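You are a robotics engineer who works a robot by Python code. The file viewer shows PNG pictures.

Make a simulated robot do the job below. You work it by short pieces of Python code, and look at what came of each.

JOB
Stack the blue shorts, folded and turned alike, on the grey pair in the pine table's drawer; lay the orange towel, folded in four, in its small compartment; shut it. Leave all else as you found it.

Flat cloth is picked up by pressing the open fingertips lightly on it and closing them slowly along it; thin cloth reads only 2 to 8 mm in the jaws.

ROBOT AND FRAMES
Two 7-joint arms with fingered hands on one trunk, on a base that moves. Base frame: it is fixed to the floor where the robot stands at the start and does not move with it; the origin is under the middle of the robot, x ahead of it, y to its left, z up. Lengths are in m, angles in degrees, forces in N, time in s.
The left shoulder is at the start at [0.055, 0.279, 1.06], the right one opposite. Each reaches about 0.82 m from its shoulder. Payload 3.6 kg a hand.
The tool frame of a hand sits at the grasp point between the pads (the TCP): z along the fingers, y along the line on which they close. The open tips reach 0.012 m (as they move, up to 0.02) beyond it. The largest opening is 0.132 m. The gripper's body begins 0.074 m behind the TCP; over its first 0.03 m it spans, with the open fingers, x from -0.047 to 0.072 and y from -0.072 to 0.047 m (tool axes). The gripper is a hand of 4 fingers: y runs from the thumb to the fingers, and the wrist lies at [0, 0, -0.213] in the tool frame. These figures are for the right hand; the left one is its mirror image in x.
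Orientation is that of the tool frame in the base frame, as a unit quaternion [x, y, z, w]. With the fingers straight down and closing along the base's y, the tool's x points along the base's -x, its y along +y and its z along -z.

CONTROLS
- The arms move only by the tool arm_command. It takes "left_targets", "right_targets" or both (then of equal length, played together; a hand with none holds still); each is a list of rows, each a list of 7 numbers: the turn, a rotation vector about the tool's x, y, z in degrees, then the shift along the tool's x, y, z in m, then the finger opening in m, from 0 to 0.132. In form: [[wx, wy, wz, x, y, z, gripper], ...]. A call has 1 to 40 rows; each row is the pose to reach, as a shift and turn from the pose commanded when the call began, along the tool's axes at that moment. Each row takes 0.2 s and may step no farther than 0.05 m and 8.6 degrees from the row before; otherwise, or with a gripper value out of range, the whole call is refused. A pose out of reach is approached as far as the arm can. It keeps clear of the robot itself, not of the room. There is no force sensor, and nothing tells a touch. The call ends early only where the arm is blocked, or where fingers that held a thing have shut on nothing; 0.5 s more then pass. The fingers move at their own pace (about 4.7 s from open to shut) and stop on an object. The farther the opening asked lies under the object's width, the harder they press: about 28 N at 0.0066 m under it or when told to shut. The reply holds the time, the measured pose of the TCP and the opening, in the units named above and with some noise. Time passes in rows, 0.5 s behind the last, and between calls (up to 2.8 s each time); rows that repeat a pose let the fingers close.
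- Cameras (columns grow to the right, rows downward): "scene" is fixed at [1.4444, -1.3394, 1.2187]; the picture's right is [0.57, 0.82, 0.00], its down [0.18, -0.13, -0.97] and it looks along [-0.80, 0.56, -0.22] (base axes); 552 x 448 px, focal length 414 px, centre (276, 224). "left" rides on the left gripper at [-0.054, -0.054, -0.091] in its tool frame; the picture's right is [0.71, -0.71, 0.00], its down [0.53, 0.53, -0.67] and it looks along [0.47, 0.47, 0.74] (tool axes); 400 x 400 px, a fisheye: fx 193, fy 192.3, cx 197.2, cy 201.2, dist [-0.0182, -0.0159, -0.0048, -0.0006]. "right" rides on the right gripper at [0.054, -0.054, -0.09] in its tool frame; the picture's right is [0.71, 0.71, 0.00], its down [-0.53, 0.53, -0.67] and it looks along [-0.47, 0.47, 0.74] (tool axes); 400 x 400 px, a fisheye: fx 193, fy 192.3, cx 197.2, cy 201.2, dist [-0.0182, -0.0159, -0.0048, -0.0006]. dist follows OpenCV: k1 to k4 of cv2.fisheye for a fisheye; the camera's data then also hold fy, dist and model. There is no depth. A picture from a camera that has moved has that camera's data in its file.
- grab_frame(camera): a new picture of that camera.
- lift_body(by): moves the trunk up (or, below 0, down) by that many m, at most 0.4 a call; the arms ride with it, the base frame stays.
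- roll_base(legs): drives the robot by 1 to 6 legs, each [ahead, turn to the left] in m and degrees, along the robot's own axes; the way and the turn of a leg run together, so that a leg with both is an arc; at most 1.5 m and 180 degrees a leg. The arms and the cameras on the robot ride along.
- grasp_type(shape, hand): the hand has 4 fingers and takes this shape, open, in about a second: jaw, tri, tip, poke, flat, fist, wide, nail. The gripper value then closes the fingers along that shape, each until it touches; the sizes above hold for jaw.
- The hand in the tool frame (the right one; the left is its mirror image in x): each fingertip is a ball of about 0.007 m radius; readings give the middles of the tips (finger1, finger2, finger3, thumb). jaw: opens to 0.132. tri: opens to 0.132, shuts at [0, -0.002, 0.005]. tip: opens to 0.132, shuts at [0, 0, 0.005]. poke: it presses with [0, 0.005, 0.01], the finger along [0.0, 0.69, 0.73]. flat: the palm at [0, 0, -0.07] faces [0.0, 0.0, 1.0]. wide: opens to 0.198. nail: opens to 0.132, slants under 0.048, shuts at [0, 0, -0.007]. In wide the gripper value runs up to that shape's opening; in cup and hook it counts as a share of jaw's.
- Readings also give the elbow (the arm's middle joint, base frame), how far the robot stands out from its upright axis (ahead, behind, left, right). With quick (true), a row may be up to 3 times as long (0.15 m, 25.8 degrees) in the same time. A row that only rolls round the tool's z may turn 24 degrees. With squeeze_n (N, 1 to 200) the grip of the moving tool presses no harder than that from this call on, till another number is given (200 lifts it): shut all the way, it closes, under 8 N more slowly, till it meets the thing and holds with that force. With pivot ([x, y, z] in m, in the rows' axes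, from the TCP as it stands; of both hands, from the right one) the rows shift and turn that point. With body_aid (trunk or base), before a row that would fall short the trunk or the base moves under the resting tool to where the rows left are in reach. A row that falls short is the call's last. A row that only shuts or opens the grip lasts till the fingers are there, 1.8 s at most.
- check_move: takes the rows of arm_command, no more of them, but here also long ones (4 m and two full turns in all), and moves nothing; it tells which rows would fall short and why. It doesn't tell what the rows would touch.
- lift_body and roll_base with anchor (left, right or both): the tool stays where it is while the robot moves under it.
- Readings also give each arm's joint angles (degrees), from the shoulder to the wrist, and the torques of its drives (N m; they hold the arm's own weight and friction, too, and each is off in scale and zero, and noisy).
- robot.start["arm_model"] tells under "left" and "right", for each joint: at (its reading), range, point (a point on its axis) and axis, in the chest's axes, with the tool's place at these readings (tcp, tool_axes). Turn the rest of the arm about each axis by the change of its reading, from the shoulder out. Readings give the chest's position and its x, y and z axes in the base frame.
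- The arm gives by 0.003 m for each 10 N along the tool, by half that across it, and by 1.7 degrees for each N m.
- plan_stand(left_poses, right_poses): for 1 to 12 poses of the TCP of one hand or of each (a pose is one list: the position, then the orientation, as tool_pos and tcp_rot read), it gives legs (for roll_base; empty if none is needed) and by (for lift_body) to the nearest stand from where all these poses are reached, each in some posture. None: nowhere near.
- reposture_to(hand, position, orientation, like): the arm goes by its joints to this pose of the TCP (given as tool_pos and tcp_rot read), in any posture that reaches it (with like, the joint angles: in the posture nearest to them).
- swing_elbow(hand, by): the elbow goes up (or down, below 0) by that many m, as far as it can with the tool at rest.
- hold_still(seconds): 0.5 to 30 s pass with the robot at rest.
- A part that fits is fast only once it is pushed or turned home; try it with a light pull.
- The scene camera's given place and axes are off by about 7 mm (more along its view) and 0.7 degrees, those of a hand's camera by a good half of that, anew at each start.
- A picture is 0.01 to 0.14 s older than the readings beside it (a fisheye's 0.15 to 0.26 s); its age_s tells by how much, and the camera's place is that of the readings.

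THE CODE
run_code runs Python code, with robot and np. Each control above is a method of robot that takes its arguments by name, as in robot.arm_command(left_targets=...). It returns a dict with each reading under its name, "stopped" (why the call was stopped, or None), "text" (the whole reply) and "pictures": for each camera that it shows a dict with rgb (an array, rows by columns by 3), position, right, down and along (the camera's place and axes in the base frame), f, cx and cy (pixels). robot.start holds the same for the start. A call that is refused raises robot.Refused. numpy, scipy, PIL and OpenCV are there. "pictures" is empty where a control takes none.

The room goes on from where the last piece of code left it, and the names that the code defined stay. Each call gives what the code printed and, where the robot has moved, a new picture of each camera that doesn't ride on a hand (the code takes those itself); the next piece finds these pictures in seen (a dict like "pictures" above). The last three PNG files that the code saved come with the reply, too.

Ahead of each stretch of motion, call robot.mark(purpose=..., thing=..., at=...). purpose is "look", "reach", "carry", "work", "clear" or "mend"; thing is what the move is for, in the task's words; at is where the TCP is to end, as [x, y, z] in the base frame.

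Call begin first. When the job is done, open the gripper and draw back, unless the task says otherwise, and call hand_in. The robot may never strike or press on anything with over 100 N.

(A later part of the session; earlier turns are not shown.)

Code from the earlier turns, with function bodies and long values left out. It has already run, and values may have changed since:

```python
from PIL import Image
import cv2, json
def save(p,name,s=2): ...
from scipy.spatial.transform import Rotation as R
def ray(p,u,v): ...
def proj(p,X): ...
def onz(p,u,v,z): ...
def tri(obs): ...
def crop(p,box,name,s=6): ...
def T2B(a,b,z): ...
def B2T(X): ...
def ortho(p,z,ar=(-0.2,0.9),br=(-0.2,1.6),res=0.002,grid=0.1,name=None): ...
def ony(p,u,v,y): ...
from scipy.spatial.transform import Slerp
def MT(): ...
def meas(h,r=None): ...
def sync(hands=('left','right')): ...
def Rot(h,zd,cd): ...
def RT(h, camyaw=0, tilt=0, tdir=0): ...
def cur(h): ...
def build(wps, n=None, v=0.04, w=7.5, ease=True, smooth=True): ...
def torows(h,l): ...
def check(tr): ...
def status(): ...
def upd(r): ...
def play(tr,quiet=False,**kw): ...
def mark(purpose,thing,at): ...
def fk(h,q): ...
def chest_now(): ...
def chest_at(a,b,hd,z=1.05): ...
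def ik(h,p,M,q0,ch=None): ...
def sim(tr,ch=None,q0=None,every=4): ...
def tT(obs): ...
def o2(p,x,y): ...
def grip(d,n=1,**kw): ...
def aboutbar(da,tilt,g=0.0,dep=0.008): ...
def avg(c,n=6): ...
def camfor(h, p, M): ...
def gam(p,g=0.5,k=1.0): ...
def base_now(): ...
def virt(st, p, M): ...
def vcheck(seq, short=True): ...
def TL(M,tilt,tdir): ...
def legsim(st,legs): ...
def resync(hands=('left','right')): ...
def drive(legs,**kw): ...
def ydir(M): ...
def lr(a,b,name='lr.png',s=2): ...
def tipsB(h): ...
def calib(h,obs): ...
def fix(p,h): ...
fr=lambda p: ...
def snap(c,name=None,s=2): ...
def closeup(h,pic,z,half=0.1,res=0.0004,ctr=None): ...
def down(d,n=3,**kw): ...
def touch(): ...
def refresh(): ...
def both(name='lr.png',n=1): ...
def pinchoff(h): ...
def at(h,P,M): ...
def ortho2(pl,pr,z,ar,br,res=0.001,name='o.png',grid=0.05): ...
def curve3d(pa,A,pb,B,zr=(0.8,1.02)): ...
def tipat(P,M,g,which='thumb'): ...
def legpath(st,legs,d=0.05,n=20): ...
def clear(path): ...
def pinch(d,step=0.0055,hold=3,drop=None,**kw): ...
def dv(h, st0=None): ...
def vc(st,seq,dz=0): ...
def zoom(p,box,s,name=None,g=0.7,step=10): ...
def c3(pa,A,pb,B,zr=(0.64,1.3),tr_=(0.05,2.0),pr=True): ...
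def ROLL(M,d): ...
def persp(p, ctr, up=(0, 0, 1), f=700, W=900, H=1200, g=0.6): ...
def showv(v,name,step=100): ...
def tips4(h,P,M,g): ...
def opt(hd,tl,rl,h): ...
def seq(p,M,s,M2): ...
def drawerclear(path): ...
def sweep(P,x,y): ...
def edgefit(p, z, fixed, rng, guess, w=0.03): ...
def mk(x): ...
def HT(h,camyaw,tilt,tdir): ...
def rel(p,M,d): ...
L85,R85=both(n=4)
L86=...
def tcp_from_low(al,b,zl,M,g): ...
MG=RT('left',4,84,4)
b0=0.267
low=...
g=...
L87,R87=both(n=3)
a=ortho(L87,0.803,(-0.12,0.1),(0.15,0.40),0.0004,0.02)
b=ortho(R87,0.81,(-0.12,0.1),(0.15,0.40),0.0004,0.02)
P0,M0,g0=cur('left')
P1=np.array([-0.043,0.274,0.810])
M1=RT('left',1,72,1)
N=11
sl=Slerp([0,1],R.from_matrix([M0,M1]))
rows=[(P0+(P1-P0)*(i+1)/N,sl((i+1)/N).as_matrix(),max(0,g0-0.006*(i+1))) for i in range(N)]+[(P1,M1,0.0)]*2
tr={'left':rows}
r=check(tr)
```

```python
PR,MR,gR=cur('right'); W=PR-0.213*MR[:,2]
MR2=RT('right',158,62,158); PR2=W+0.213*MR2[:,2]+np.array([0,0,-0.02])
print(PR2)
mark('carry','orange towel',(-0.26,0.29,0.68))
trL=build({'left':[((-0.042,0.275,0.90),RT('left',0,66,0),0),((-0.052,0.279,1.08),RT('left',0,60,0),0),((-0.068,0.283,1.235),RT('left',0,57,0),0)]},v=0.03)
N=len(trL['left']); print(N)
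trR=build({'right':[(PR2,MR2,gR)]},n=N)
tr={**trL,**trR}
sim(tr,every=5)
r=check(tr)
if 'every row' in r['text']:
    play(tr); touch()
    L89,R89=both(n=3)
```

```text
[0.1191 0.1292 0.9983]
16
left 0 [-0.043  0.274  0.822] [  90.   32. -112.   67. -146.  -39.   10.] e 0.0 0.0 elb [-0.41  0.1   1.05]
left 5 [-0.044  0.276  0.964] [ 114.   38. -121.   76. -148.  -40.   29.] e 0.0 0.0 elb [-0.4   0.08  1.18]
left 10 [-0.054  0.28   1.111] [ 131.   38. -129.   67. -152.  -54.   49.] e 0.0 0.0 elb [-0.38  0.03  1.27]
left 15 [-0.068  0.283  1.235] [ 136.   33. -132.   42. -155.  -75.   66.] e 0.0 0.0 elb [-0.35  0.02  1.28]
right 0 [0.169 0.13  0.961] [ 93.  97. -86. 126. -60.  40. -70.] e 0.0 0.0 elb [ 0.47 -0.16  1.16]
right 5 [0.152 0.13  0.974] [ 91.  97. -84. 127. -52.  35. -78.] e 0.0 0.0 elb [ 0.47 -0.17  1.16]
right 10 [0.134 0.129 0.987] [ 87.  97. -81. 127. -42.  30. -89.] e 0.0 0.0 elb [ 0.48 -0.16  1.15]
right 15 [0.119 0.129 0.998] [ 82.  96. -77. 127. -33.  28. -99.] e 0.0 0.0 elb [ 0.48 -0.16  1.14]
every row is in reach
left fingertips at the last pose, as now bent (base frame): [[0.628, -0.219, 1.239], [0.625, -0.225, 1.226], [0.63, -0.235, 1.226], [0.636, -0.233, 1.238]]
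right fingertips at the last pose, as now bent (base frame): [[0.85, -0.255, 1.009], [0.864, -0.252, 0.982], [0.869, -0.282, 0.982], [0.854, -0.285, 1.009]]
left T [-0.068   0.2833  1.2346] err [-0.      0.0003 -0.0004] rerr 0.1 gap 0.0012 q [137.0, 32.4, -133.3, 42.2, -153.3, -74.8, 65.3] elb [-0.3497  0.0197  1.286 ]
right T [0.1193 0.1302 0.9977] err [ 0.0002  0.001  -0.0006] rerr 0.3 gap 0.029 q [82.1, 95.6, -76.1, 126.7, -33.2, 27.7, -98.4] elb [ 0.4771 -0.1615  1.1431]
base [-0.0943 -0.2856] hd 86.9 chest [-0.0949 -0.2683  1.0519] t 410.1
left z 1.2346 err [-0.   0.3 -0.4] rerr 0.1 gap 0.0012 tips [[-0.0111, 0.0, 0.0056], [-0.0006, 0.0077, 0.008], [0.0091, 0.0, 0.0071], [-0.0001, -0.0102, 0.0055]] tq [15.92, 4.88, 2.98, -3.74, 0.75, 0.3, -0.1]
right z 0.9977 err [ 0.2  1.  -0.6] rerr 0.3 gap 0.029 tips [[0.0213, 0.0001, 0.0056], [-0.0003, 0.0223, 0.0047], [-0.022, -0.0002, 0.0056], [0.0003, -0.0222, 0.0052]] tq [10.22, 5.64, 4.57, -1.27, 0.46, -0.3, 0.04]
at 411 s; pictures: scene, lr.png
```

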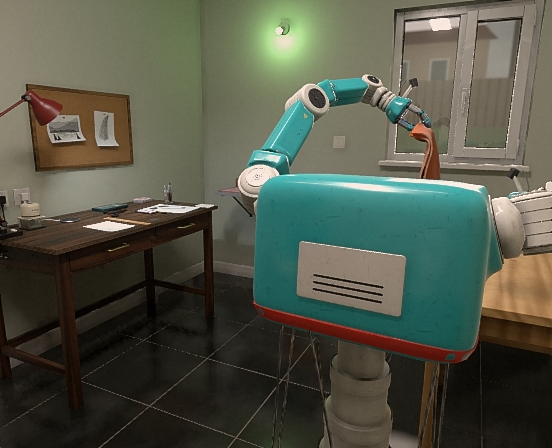

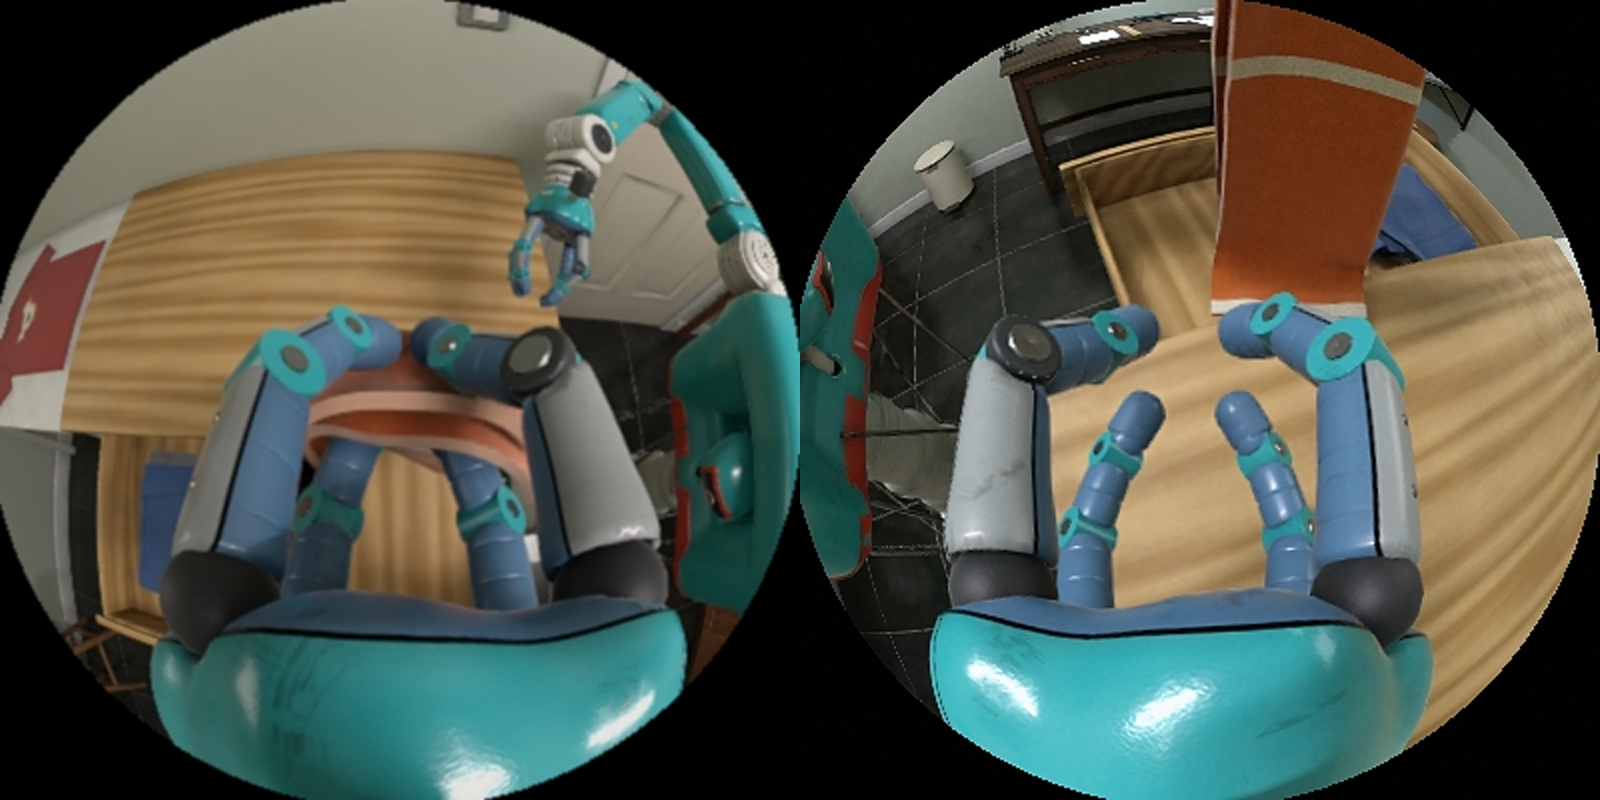

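```python
tr=build({'left':[((-0.12,0.286,1.232),RT('left',0,56,0),0),((-0.22,0.289,1.20),RT('left',0,56,0),0),((-0.285,0.29,1.145),RT('left',0,55,0),0)]},v=0.02)
print(len(tr['left']))
r=check(tr)
if 'every row' in r['text']:
    play(tr); touch()
    L90,R90=both(n=1)
    R90b=snap('right')
    Image.fromarray(np.hstack([zoom(R90,(130,20,290,170),4),zoom(R90b,(130,20,290,170),4)])).save('z.png')
```

```text
14
every row is in reach
left fingertips at the last pose, as now bent (base frame): [[0.438, -0.324, 1.148], [0.435, -0.33, 1.136], [0.439, -0.34, 1.136], [0.446, -0.338, 1.148]]
left T [-0.2856  0.2899  1.1449] err [-0.0006 -0.0001 -0.0001] rerr 0.1 gap 0.0012 q [133.2, 57.4, -140.3, 60.2, -161.7, -79.8, 46.0] elb [-0.4872  0.001   1.2709]
right T [0.1194 0.1302 0.9977] err [ 0.0004  0.001  -0.0006] rerr 0.2 gap 0.029 q [82.0, 95.6, -76.1, 126.7, -33.2, 27.7, -98.5] elb [ 0.4771 -0.1615  1.1431]
base [-0.0943 -0.2856] hd 86.9 chest [-0.0951 -0.2683  1.0519] t 414.9
left z 1.1449 err [-0.6 -0.1 -0.1] rerr 0.1 gap 0.0012 tips [[-0.0111, 0.0, 0.0056], [-0.0006, 0.0077, 0.008], [0.0091, 0.0, 0.0071], [-0.0001, -0.0102, 0.0055]] tq [15.5, -0.6, 4.45, -3.58, 0.77, 0.03, -0.06]
right z 0.9977 err [ 0.4  1.  -0.6] rerr 0.2 gap 0.029 tips [[0.0213, 0.0001, 0.0056], [-0.0003, 0.0223, 0.0047], [-0.022, -0.0002, 0.0056], [0.0003, -0.0222, 0.0052]] tq [10.46, 4.82, 4.26, -1.39, 0.39, -0.37, 0.09]
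at 416 s; pictures: scene, lr.png, z.png
```

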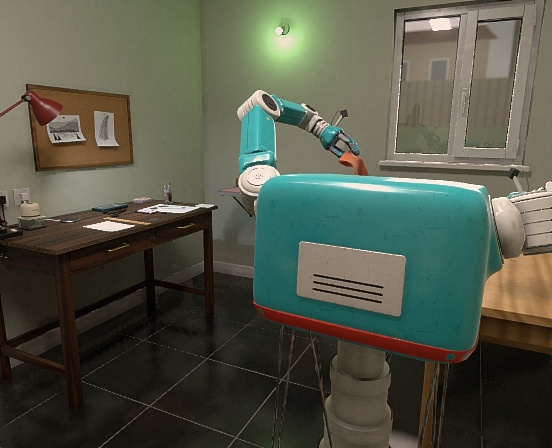

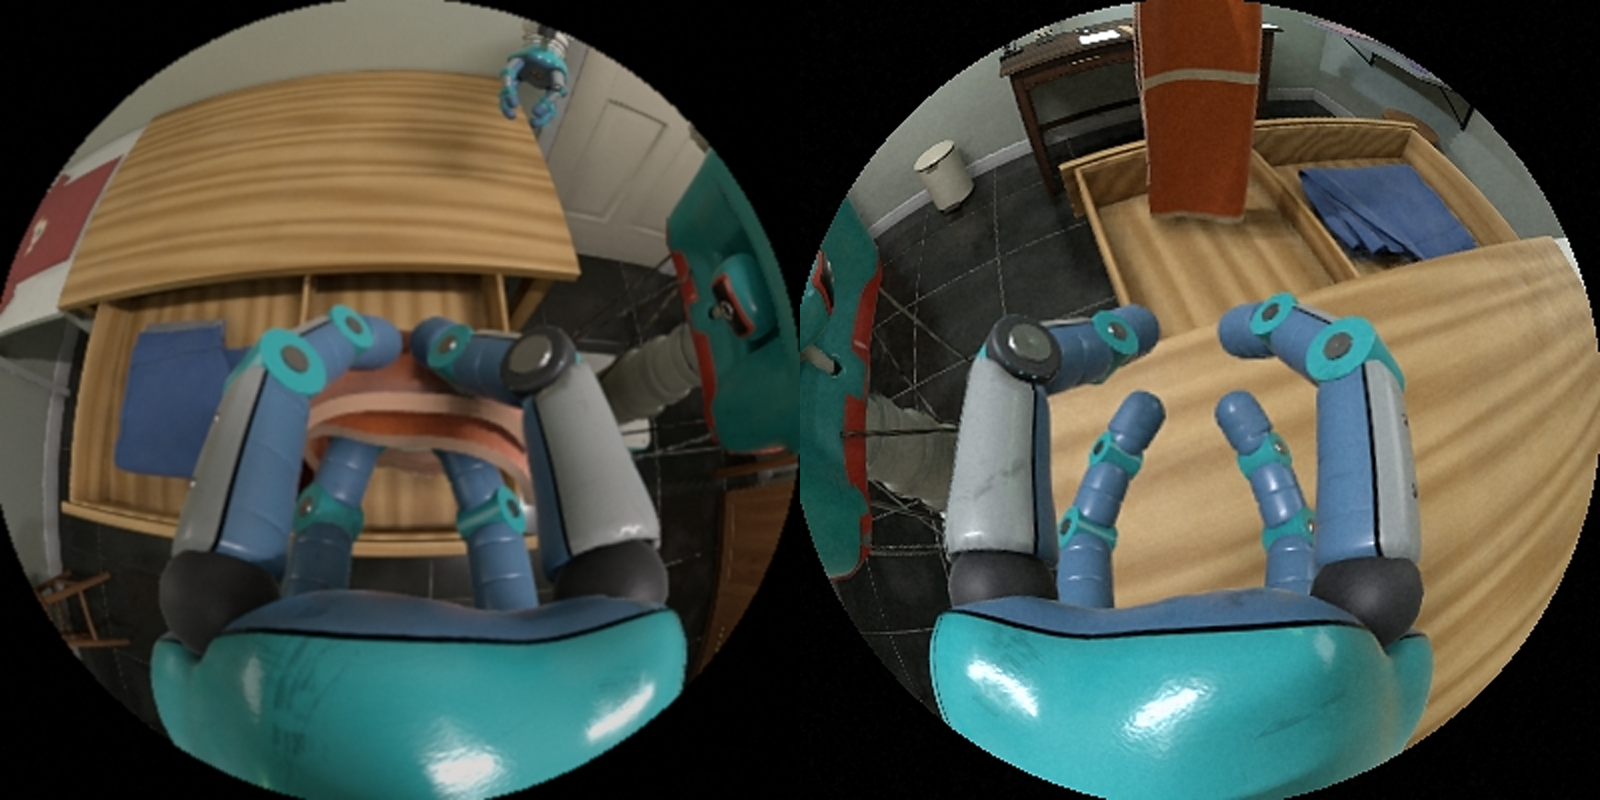

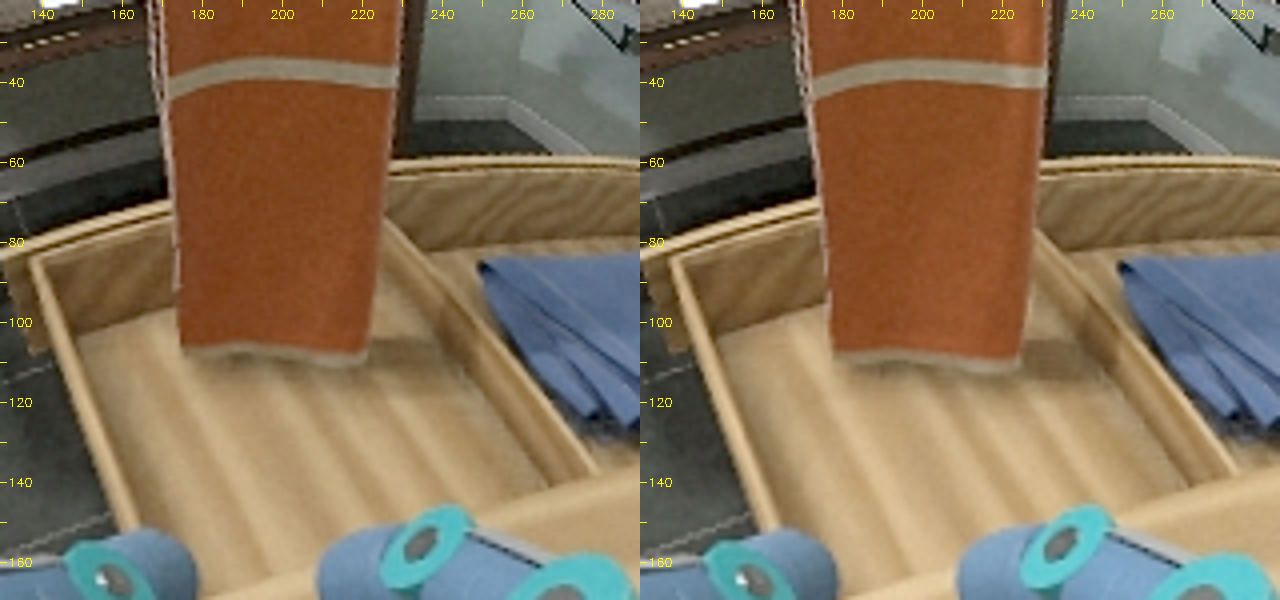

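```python
S=[snap('right') for i in range(6)]
Image.fromarray(np.vstack([np.hstack([zoom(p,(160,25,245,125),5) for p in S[:3]]),np.hstack([zoom(p,(160,25,245,125),5) for p in S[3:]])])).save('z.png')
print([p.get('age_s') for p in S])
for z in (0.66,0.675,0.69):
    A=B2T(onz(R90b,177,110,z));B=B2T(onz(R90b,224,113,z)); print(z,np.round(A,3),np.round(B,3),np.linalg.norm(A-B),np.degrees(np.arctan2(B[0]-A[0],B[1]-A[1])))
for z in (0.91,0.92,0.93,0.94):
    A=B2T(onz(R90b,173,42,z));M_=B2T(onz(R90b,200,36.5,z));B=B2T(onz(R90b,231,39,z)); print(z,np.round(A,3),np.round(M_,3),np.round(B,3),np.linalg.norm(A-B),np.degrees(np.arctan2(B[0]-A[0],B[1]-A[1])))
sc=avg('scene',4); zoom(sc,(320,115,400,185),10,'zs.png');
```

```text
[0.165, 0.189, 0.169, 0.169, 0.169, 0.169]
0.66 [-0.319  0.237  0.66 ] [-0.247  0.376  0.66 ] 0.1562387916643395 27.408025330517376
0.675 [-0.303  0.233  0.675] [-0.233  0.367  0.675] 0.1509585296432532 27.4080253305174
0.69 [-0.286  0.229  0.69 ] [-0.219  0.359  0.69 ] 0.14567826762216698 27.408025330517386
0.91 [-0.338  0.251  0.91 ] [-0.353  0.333  0.91 ] [-0.313  0.408  0.91 ] 0.15971973237127185 9.069374131432454
0.92 [-0.312  0.244  0.92 ] [-0.327  0.322  0.92 ] [-0.288  0.393  0.92 ] 0.1514798833387585 9.069374131432445
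0.93 [-0.286  0.237  0.93 ] [-0.3   0.31  0.93] [-0.264  0.378  0.93 ] 0.14324003430624507 9.06937413143246
0.94 [-0.261  0.23   0.94 ] [-0.273  0.299  0.94 ] [-0.239  0.363  0.94 ] 0.13500018527373178 9.069374131432465
at 419 s; pictures: z.png, zs.png
```

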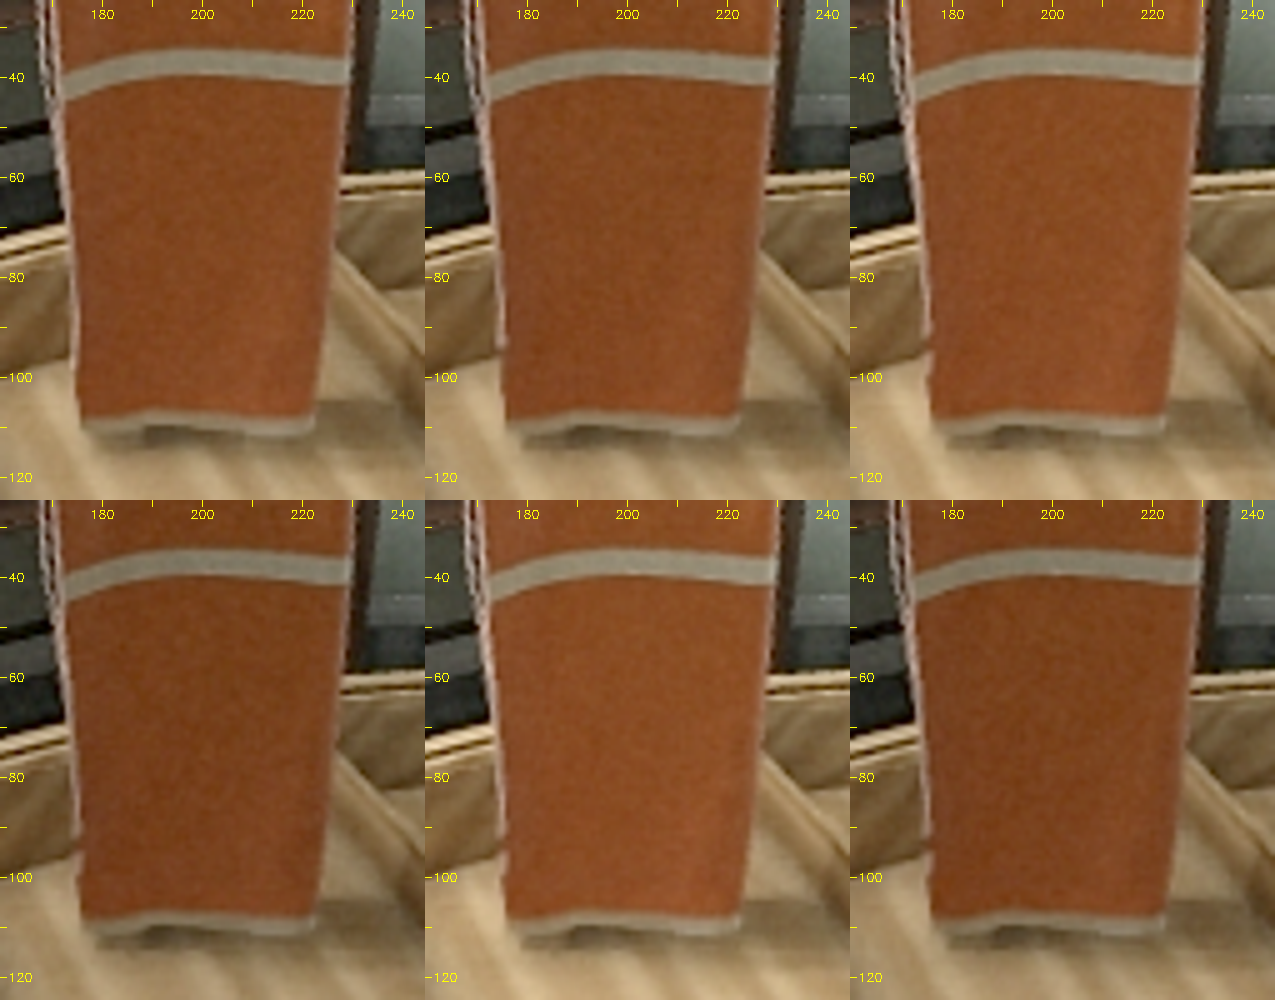

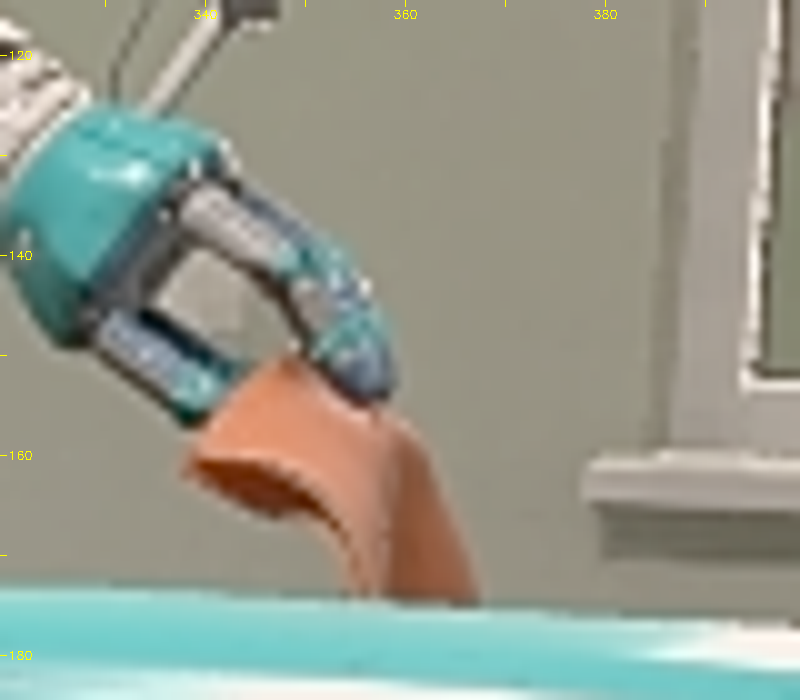

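```python
for hd,tl in [(15,55),(15,62),(25,55),(25,62),(25,70),(30,70)]:
    tr=build({'left':[((-0.29,0.29,1.135),RT('left',hd,tl,hd),0)]},v=0.02,w=4)
    print(hd,tl); sim(tr,every=50); r=robot.check_move(left_targets=torows('left',tr['left'])); print(r['text'].split('\n')[0])
```

```text
15 55
left 0 [-0.285  0.29   1.144] [ 134.   58. -141.   62. -162.  -78.   46.] e 0.0 0.0 elb [-0.49 -0.    1.27]
left 5 [-0.29   0.29   1.135] [ 141.   63. -145.   77. -162.  -60.   52.] e 2.0 1.2 elb [-0.51 -0.03  1.29]
every row is in reach
15 62
left 0 [-0.285  0.29   1.144] [ 134.   58. -141.   62. -161.  -78.   46.] e 0.0 0.0 elb [-0.49 -0.    1.27]
left 5 [-0.29   0.29   1.135] [ 139.   67. -143.   80. -158.  -57.   47.] e 0.0 0.0 elb [-0.53 -0.04  1.28]
every row is in reach
25 55
left 0 [-0.285  0.29   1.144] [ 134.   58. -141.   62. -162.  -78.   46.] e 0.0 0.0 elb [-0.49 -0.    1.27]
left 7 [-0.29   0.29   1.135] [ 144.   67. -145.   85. -162.  -48.   56.] e 7.4 4.3 elb [-0.53 -0.05  1.29]
left hand would fall short: row 7, 8 (row 7: joint 3, 5 at its end (1 is at the shoulder); short by 0.003 m and 4.0 degrees; another posture of the arm reaches the last pose; with body_aid the robot looks for a place from which the rows are in reach)
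25 62
left 0 [-0.285  0.29   1.144] [ 134.   58. -141.   62. -161.  -77.   46.] e 0.0 0.0 elb [-0.49 -0.    1.27]
left 7 [-0.29   0.29   1.135] [ 145.   70. -145.   90. -161.  -43.   53.] e 0.0 0.0 elb [-0.54 -0.06  1.29]
every row is in reach
25 70
left 0 [-0.285  0.29   1.144] [ 134.   58. -140.   62. -161.  -78.   46.] e 0.0 0.0 elb [-0.49 -0.    1.27]
left 8 [-0.29   0.29   1.135] [ 141.   74. -142.   93. -152.  -40.   43.] e 0.0 0.0 elb [-0.56 -0.06  1.27]
every row is in reach
30 70
left 0 [-0.285  0.29   1.145] [ 134.   58. -141.   62. -161.  -78.   46.] e 0.0 0.0 elb [-0.49 -0.    1.27]
left 9 [-0.29   0.29   1.135] [ 144.   76. -143.   97. -152.  -32.   44.] e 0.0 0.0 elb [-0.56 -0.07  1.28]
every row is in reach
at 419 s; pictures: scene
```

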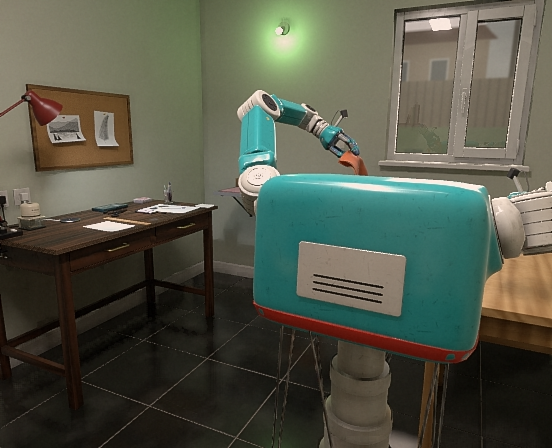

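```python
tr=build({'left':[((-0.30,0.277,1.14),RT('left',25,64,25),0)]},v=0.02,w=3.2)
print(len(tr['left']))
r=check(tr)
if 'every row' in r['text']:
    play(tr)
    S=[snap('right') for i in range(6)]
    Image.fromarray(np.vstack([np.hstack([zoom(p,(160,25,245,125),5) for p in S[:3]]),np.hstack([zoom(p,(160,25,245,125),5) for p in S[3:]])])).save('z.png')
    R91=S[-1]
    ortho(R91,0.668,(-0.42,0.0),(0.08,0.5),0.0006,0.05,'o.png')
```

```text
10
every row is in reach
left fingertips at the last pose, as now bent (base frame): [[0.426, -0.343, 1.144], [0.427, -0.348, 1.132], [0.435, -0.355, 1.131], [0.439, -0.352, 1.144]]
left T [-0.3001  0.2765  1.14  ] err [-0.0001 -0.0005  0.    ] rerr 0.1 gap 0.0012 q [148.3, 73.4, -147.9, 92.9, -159.2, -42.7, 51.0] elb [-0.5541 -0.0779  1.2901]
right T [0.1195 0.1301 0.9977] err [ 0.0005  0.001  -0.0006] rerr 0.2 gap 0.029 q [82.0, 95.6, -76.1, 126.7, -33.2, 27.7, -98.5] elb [ 0.4771 -0.1615  1.1431]
base [-0.0943 -0.2856] hd 86.9 chest [-0.0949 -0.2683  1.0519] t 421.2
at 422 s; pictures: scene, z.png, o.png
```

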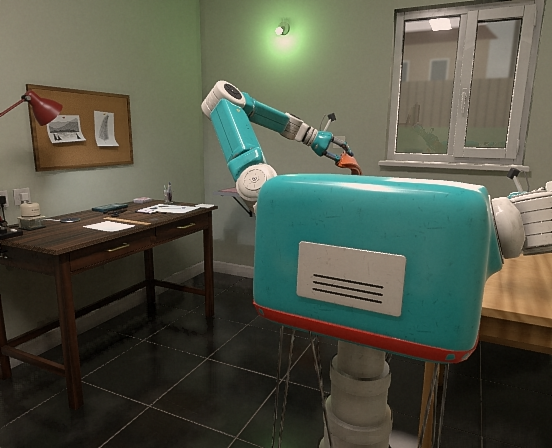

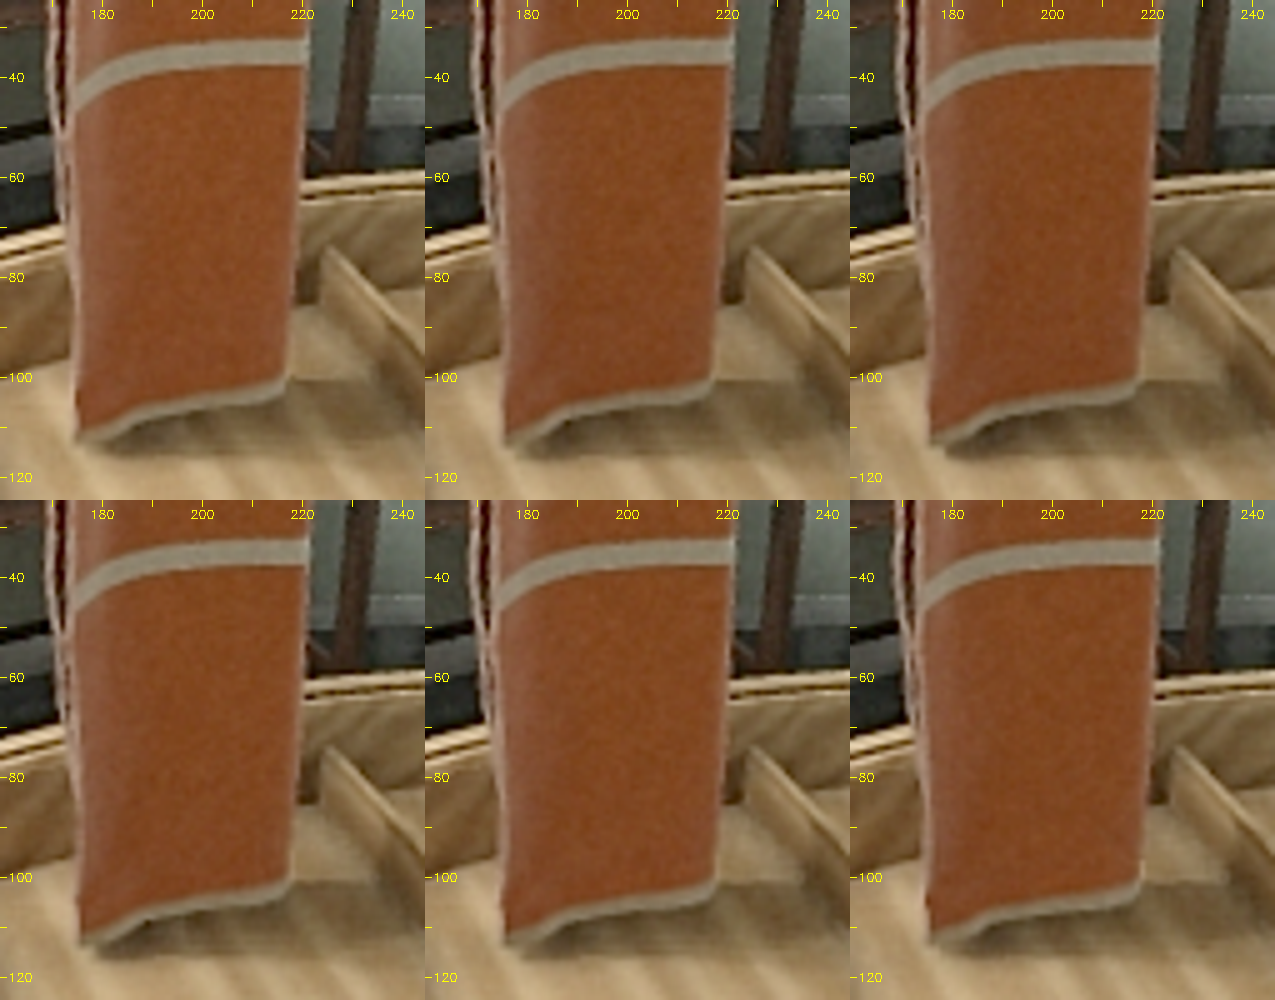

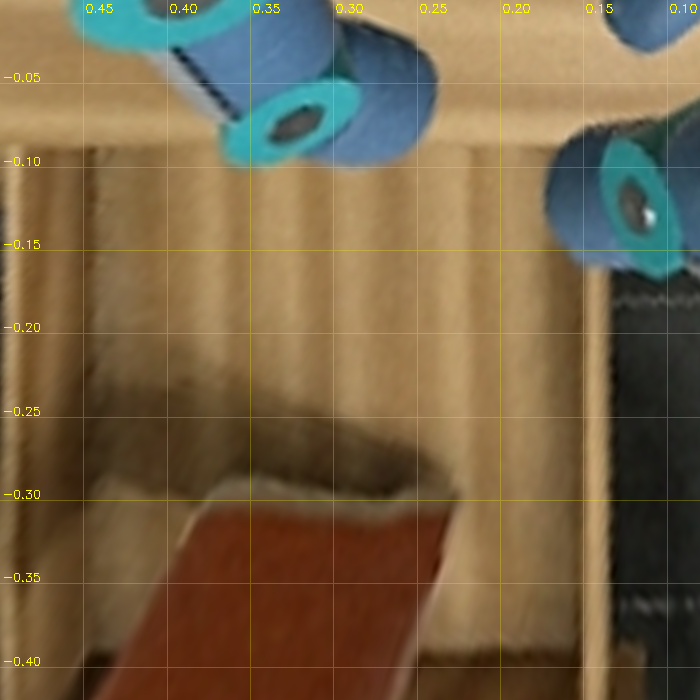

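```python
mark('work','orange towel',(-0.26,0.297,0.68))
tr=build({'left':[((-0.275,0.278,1.116),RT('left',25,64,25),0),((-0.215,0.282,1.06),RT('left',22,62,22),0),((-0.15,0.289,0.995),RT('left',14,57,14),0),((-0.088,0.294,0.925),RT('left',6,50,6),0)]},v=0.018,w=5)
print(len(tr['left'])); sim(tr,every=4)
r=check(tr)
if 'every row' in r['text']:
    play(tr)
    L92,R92=both(n=3)
    ortho(R92,0.66,(-0.42,0.0),(0.08,0.5),0.0006,0.05,'o.png')
```

```text
19
left 0 [-0.295  0.277  1.135] [ 146.   74. -145.   94. -161.  -41.   52.] e 0.0 0.0 elb [-0.56 -0.07  1.28]
left 4 [-0.247  0.28   1.09 ] [ 139.   70. -139.   98. -157.  -33.   46.] e 0.0 0.0 elb [-0.54 -0.04  1.27]
left 8 [-0.196  0.284  1.042] [ 130.   63. -133.   96. -155.  -29.   42.] e 0.0 0.0 elb [-0.51 -0.01  1.26]
left 12 [-0.148  0.289  0.993] [ 124.   52. -130.   90. -155.  -31.   40.] e 0.0 0.0 elb [-0.47  0.03  1.24]
left 16 [-0.102  0.293  0.942] [ 120.   41. -130.   80. -157.  -34.   41.] e 0.0 0.0 elb [-0.41  0.06  1.21]
left 18 [-0.088  0.294  0.925] [ 118.   37. -130.   77. -157.  -36.   41.] e 0.0 0.0 elb [-0.4   0.07  1.2 ]
every row is in reach
left fingertips at the last pose, as now bent (base frame): [[0.605, -0.22, 0.927], [0.601, -0.226, 0.916], [0.606, -0.235, 0.916], [0.615, -0.233, 0.928]]
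left T [-0.0886  0.294   0.9248] err [-0.0006  0.     -0.0002] rerr 0.2 gap 0.0011 q [119.9, 36.0, -133.1, 77.4, -151.8, -36.2, 37.6] elb [-0.3895  0.0687  1.21  ]
right T [0.1185 0.13   0.998 ] err [-0.0005  0.0008 -0.0003] rerr 0.2 gap 0.029 q [82.0, 95.6, -76.2, 126.8, -33.4, 27.5, -98.3] elb [ 0.4773 -0.1614  1.1439]
base [-0.0943 -0.2856] hd 86.9 chest [-0.0952 -0.2685  1.0524] t 426.1
at 427 s; pictures: scene, lr.png, o.png
```

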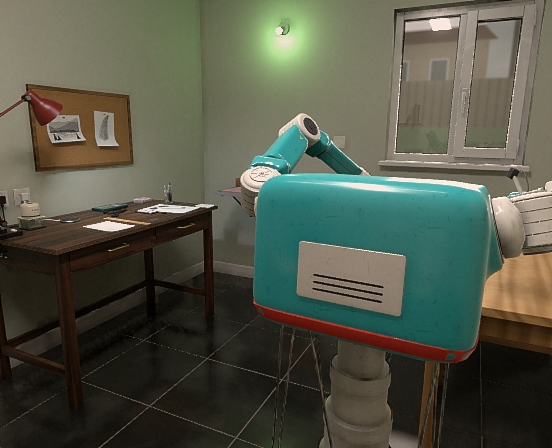

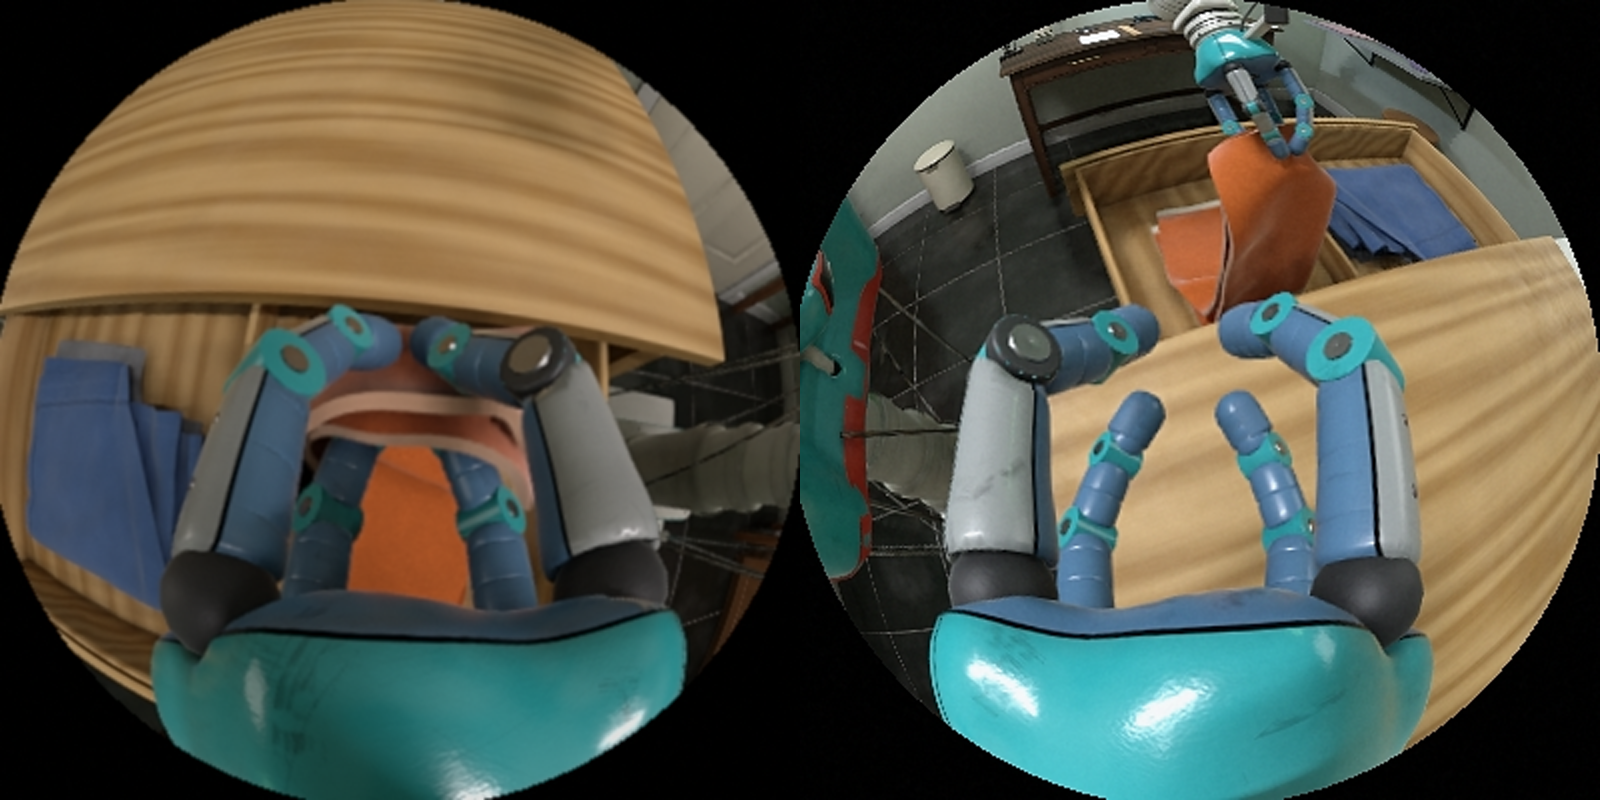

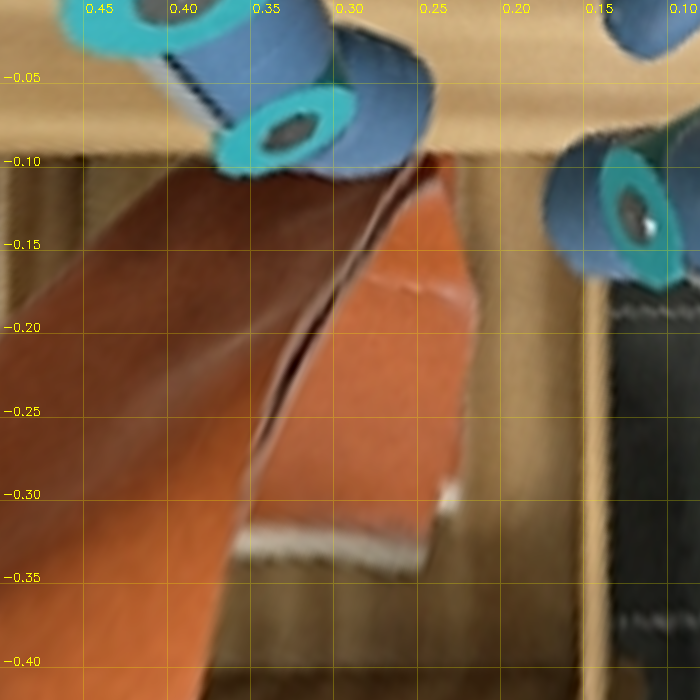

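```python
R92=avg('right',6)
zoom(R92,(165,85,245,170),12,'z.png',g=0.8)
zoom(L92,(150,200,270,310),8,'z2.png',g=0.8);
```

```text
at 427 s; pictures: z.png, z2.png
```

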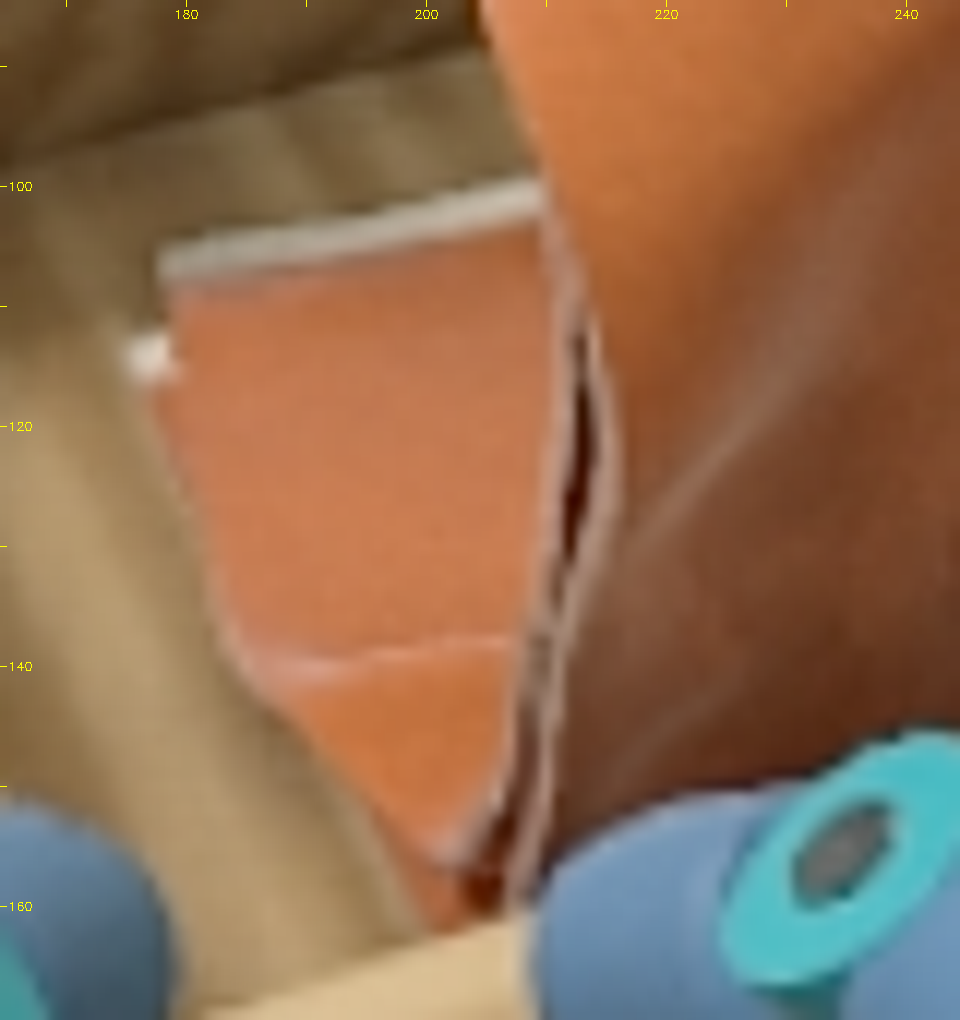

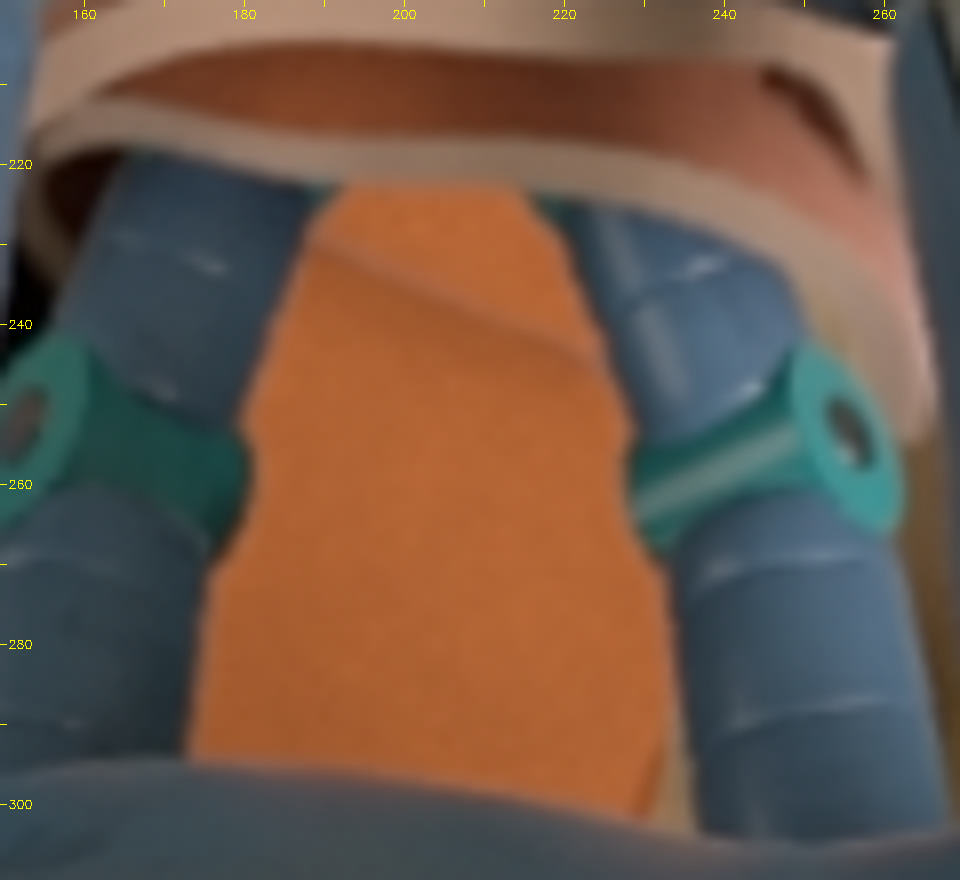

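```python
print(B2T(L90['position']),B2T(R92['position']))
a=ortho(L90,0.765,(-0.48,-0.28),(0.05,0.95),0.0007,0.02)
b=ortho(R90b,0.765,(-0.48,-0.28),(0.05,0.95),0.0007,0.02)
c=ortho(R92,0.65,(-0.48,-0.28),(0.05,0.95),0.0007,0.02)
d=ortho(L90,0.65,(-0.48,-0.28),(0.05,0.95),0.0007,0.02)
Image.fromarray(np.vstack([gam(x) if False else x for x in (a,b,c,d)])).save('o.png')
```

```text
[-0.3177  0.2916  1.25  ] [0.1615 0.1152 1.1039]
at 427 s; pictures: o.png
```

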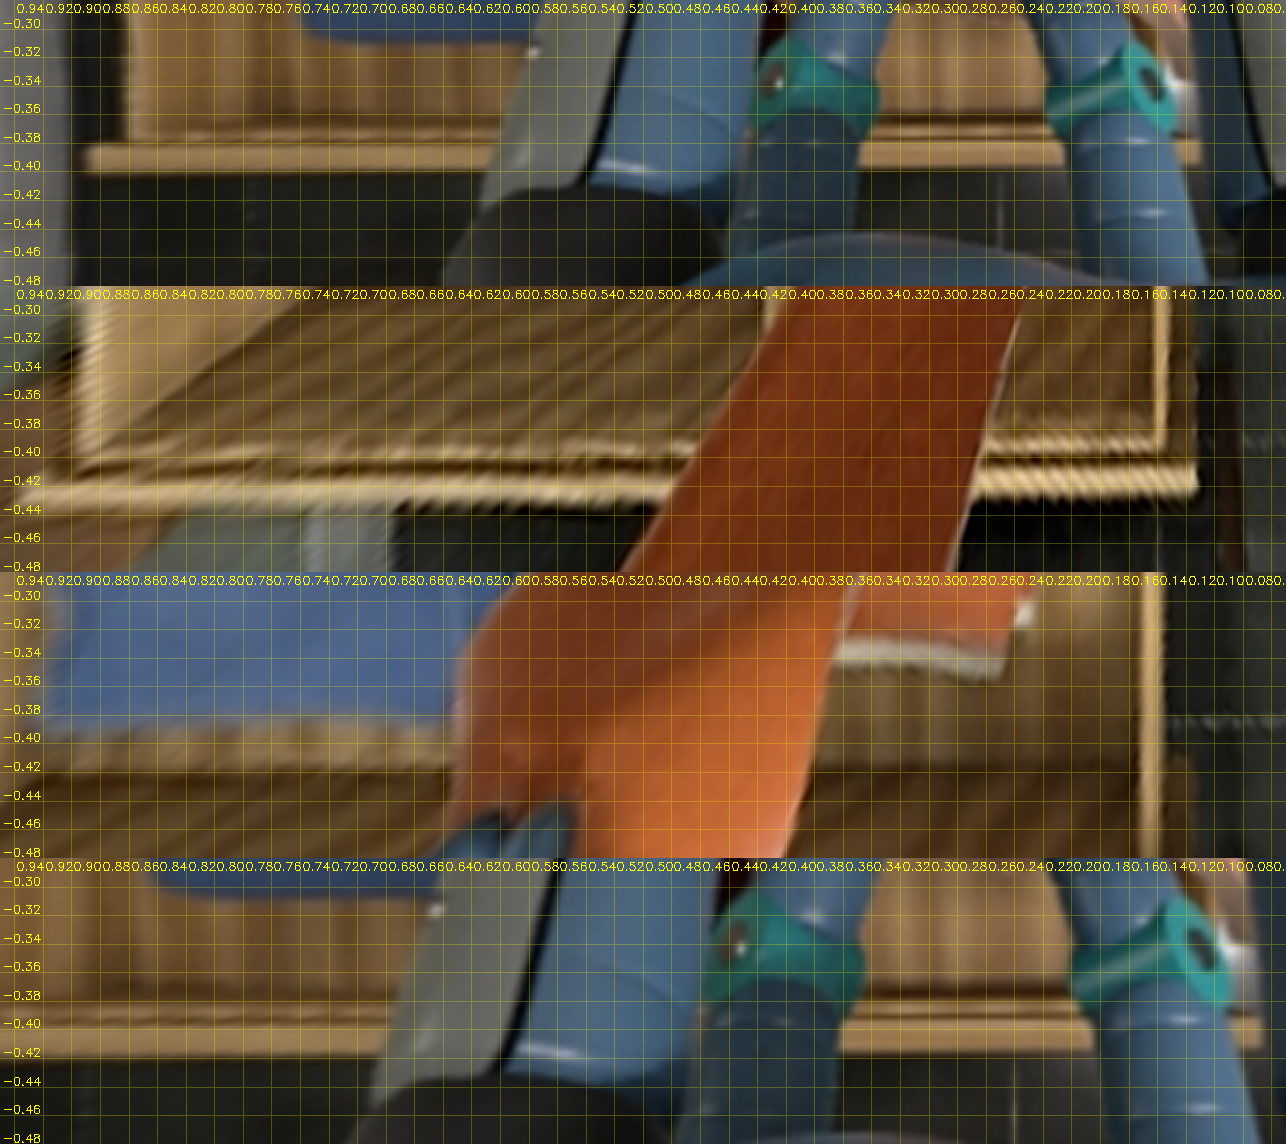

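```python
ims=[]
for z in (0.65,0.67):
    row=[ortho(p,z,(-0.2,0.1),(0.1,0.5),0.001,0.05) for p in (L85,L86,L90)]
    ims.append(np.hstack([(255*(x/255.)**0.6).astype(np.uint8) for x in row]))
Image.fromarray(np.vstack(ims)).resize((1600,800),Image.BICUBIC).save('o.png')
```

```text
at 427 s; pictures: o.png
```

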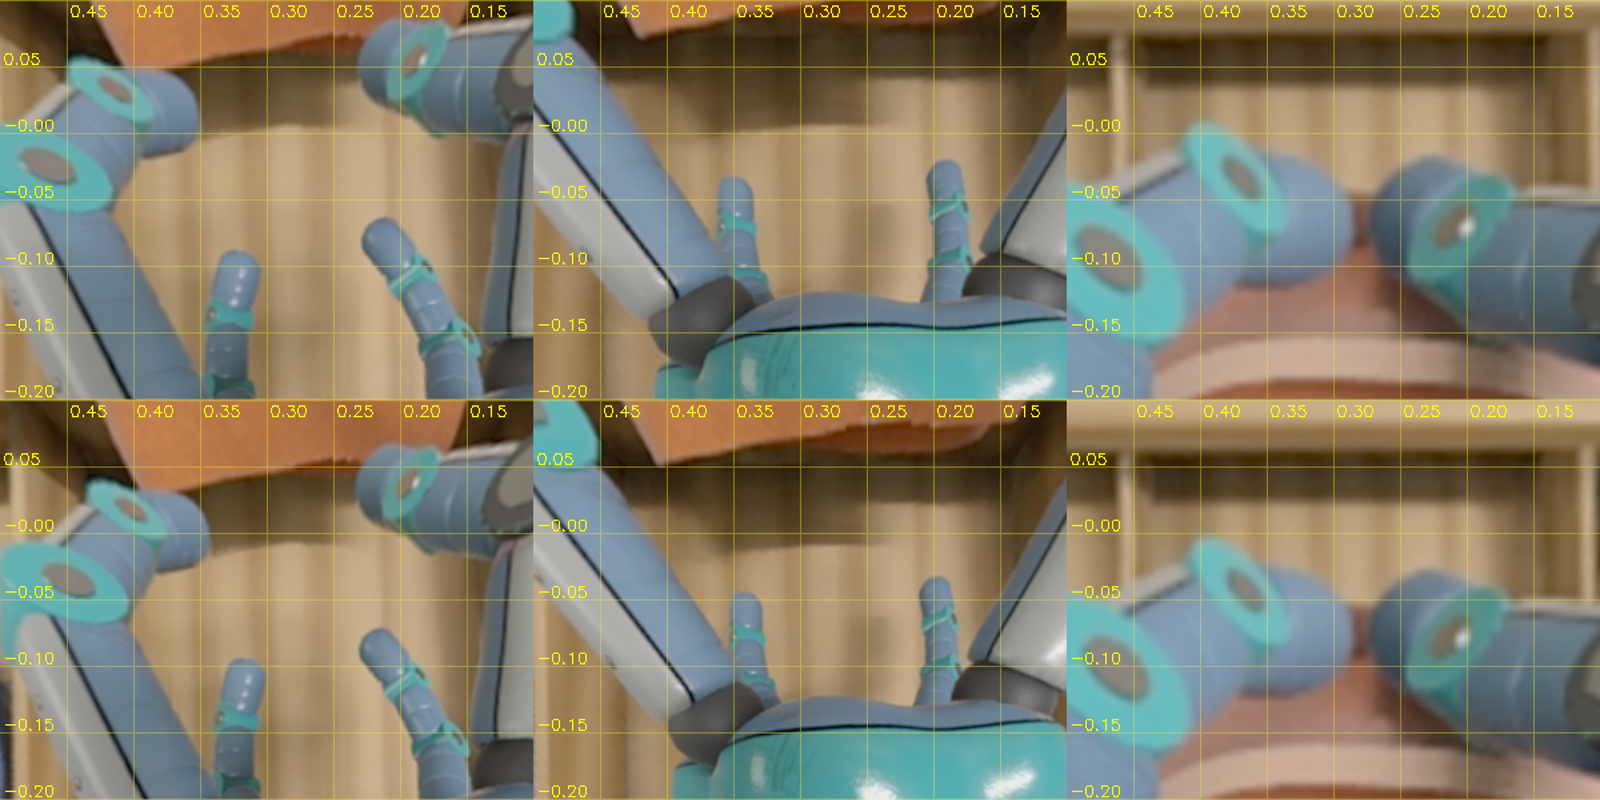

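```python
from scipy.ndimage import gaussian_filter1d as gf
def prof(p,z,ar):
    im=ortho(p,z,ar,(0.1,0.5),0.0005,0).astype(float).mean(2).mean(0)
    return np.log(im+3)
W_=1600;H_=260
canv=[]
for z in (0.645,0.655,0.665,0.675):
    c=np.zeros((H_,W_,3),np.uint8)
    for p,ar,col in [(L86,(-0.02,0.0),(255,80,80)),(L85,(-0.05,-0.02),(80,255,80)),(L90,(-0.01,0.02),(120,120,255)),(R90b,(-0.2,-0.17),(255,255,0))]:
        y=prof(p,z,ar); y=y-gf(y,60); pts=np.stack([np.arange(len(y))*2,H_/2-y*500],1).astype(np.int32); cv2.polylines(c,[pts],False,col,1)
    for bb in np.arange(0.1,0.5,0.05): x=int((0.5-bb)/0.0005*2); cv2.putText(c,'%.2f'%bb,(x,12),0,0.4,(255,255,255),1); cv2.line(c,(x,0),(x,H_),(70,70,70),1)
    cv2.putText(c,'z %.3f'%z,(5,H_-5),0,0.5,(255,255,255),1); canv.append(c)
Image.fromarray(np.vstack(canv)).save('o.png')
```

```text
at 427 s; pictures: o.png
```

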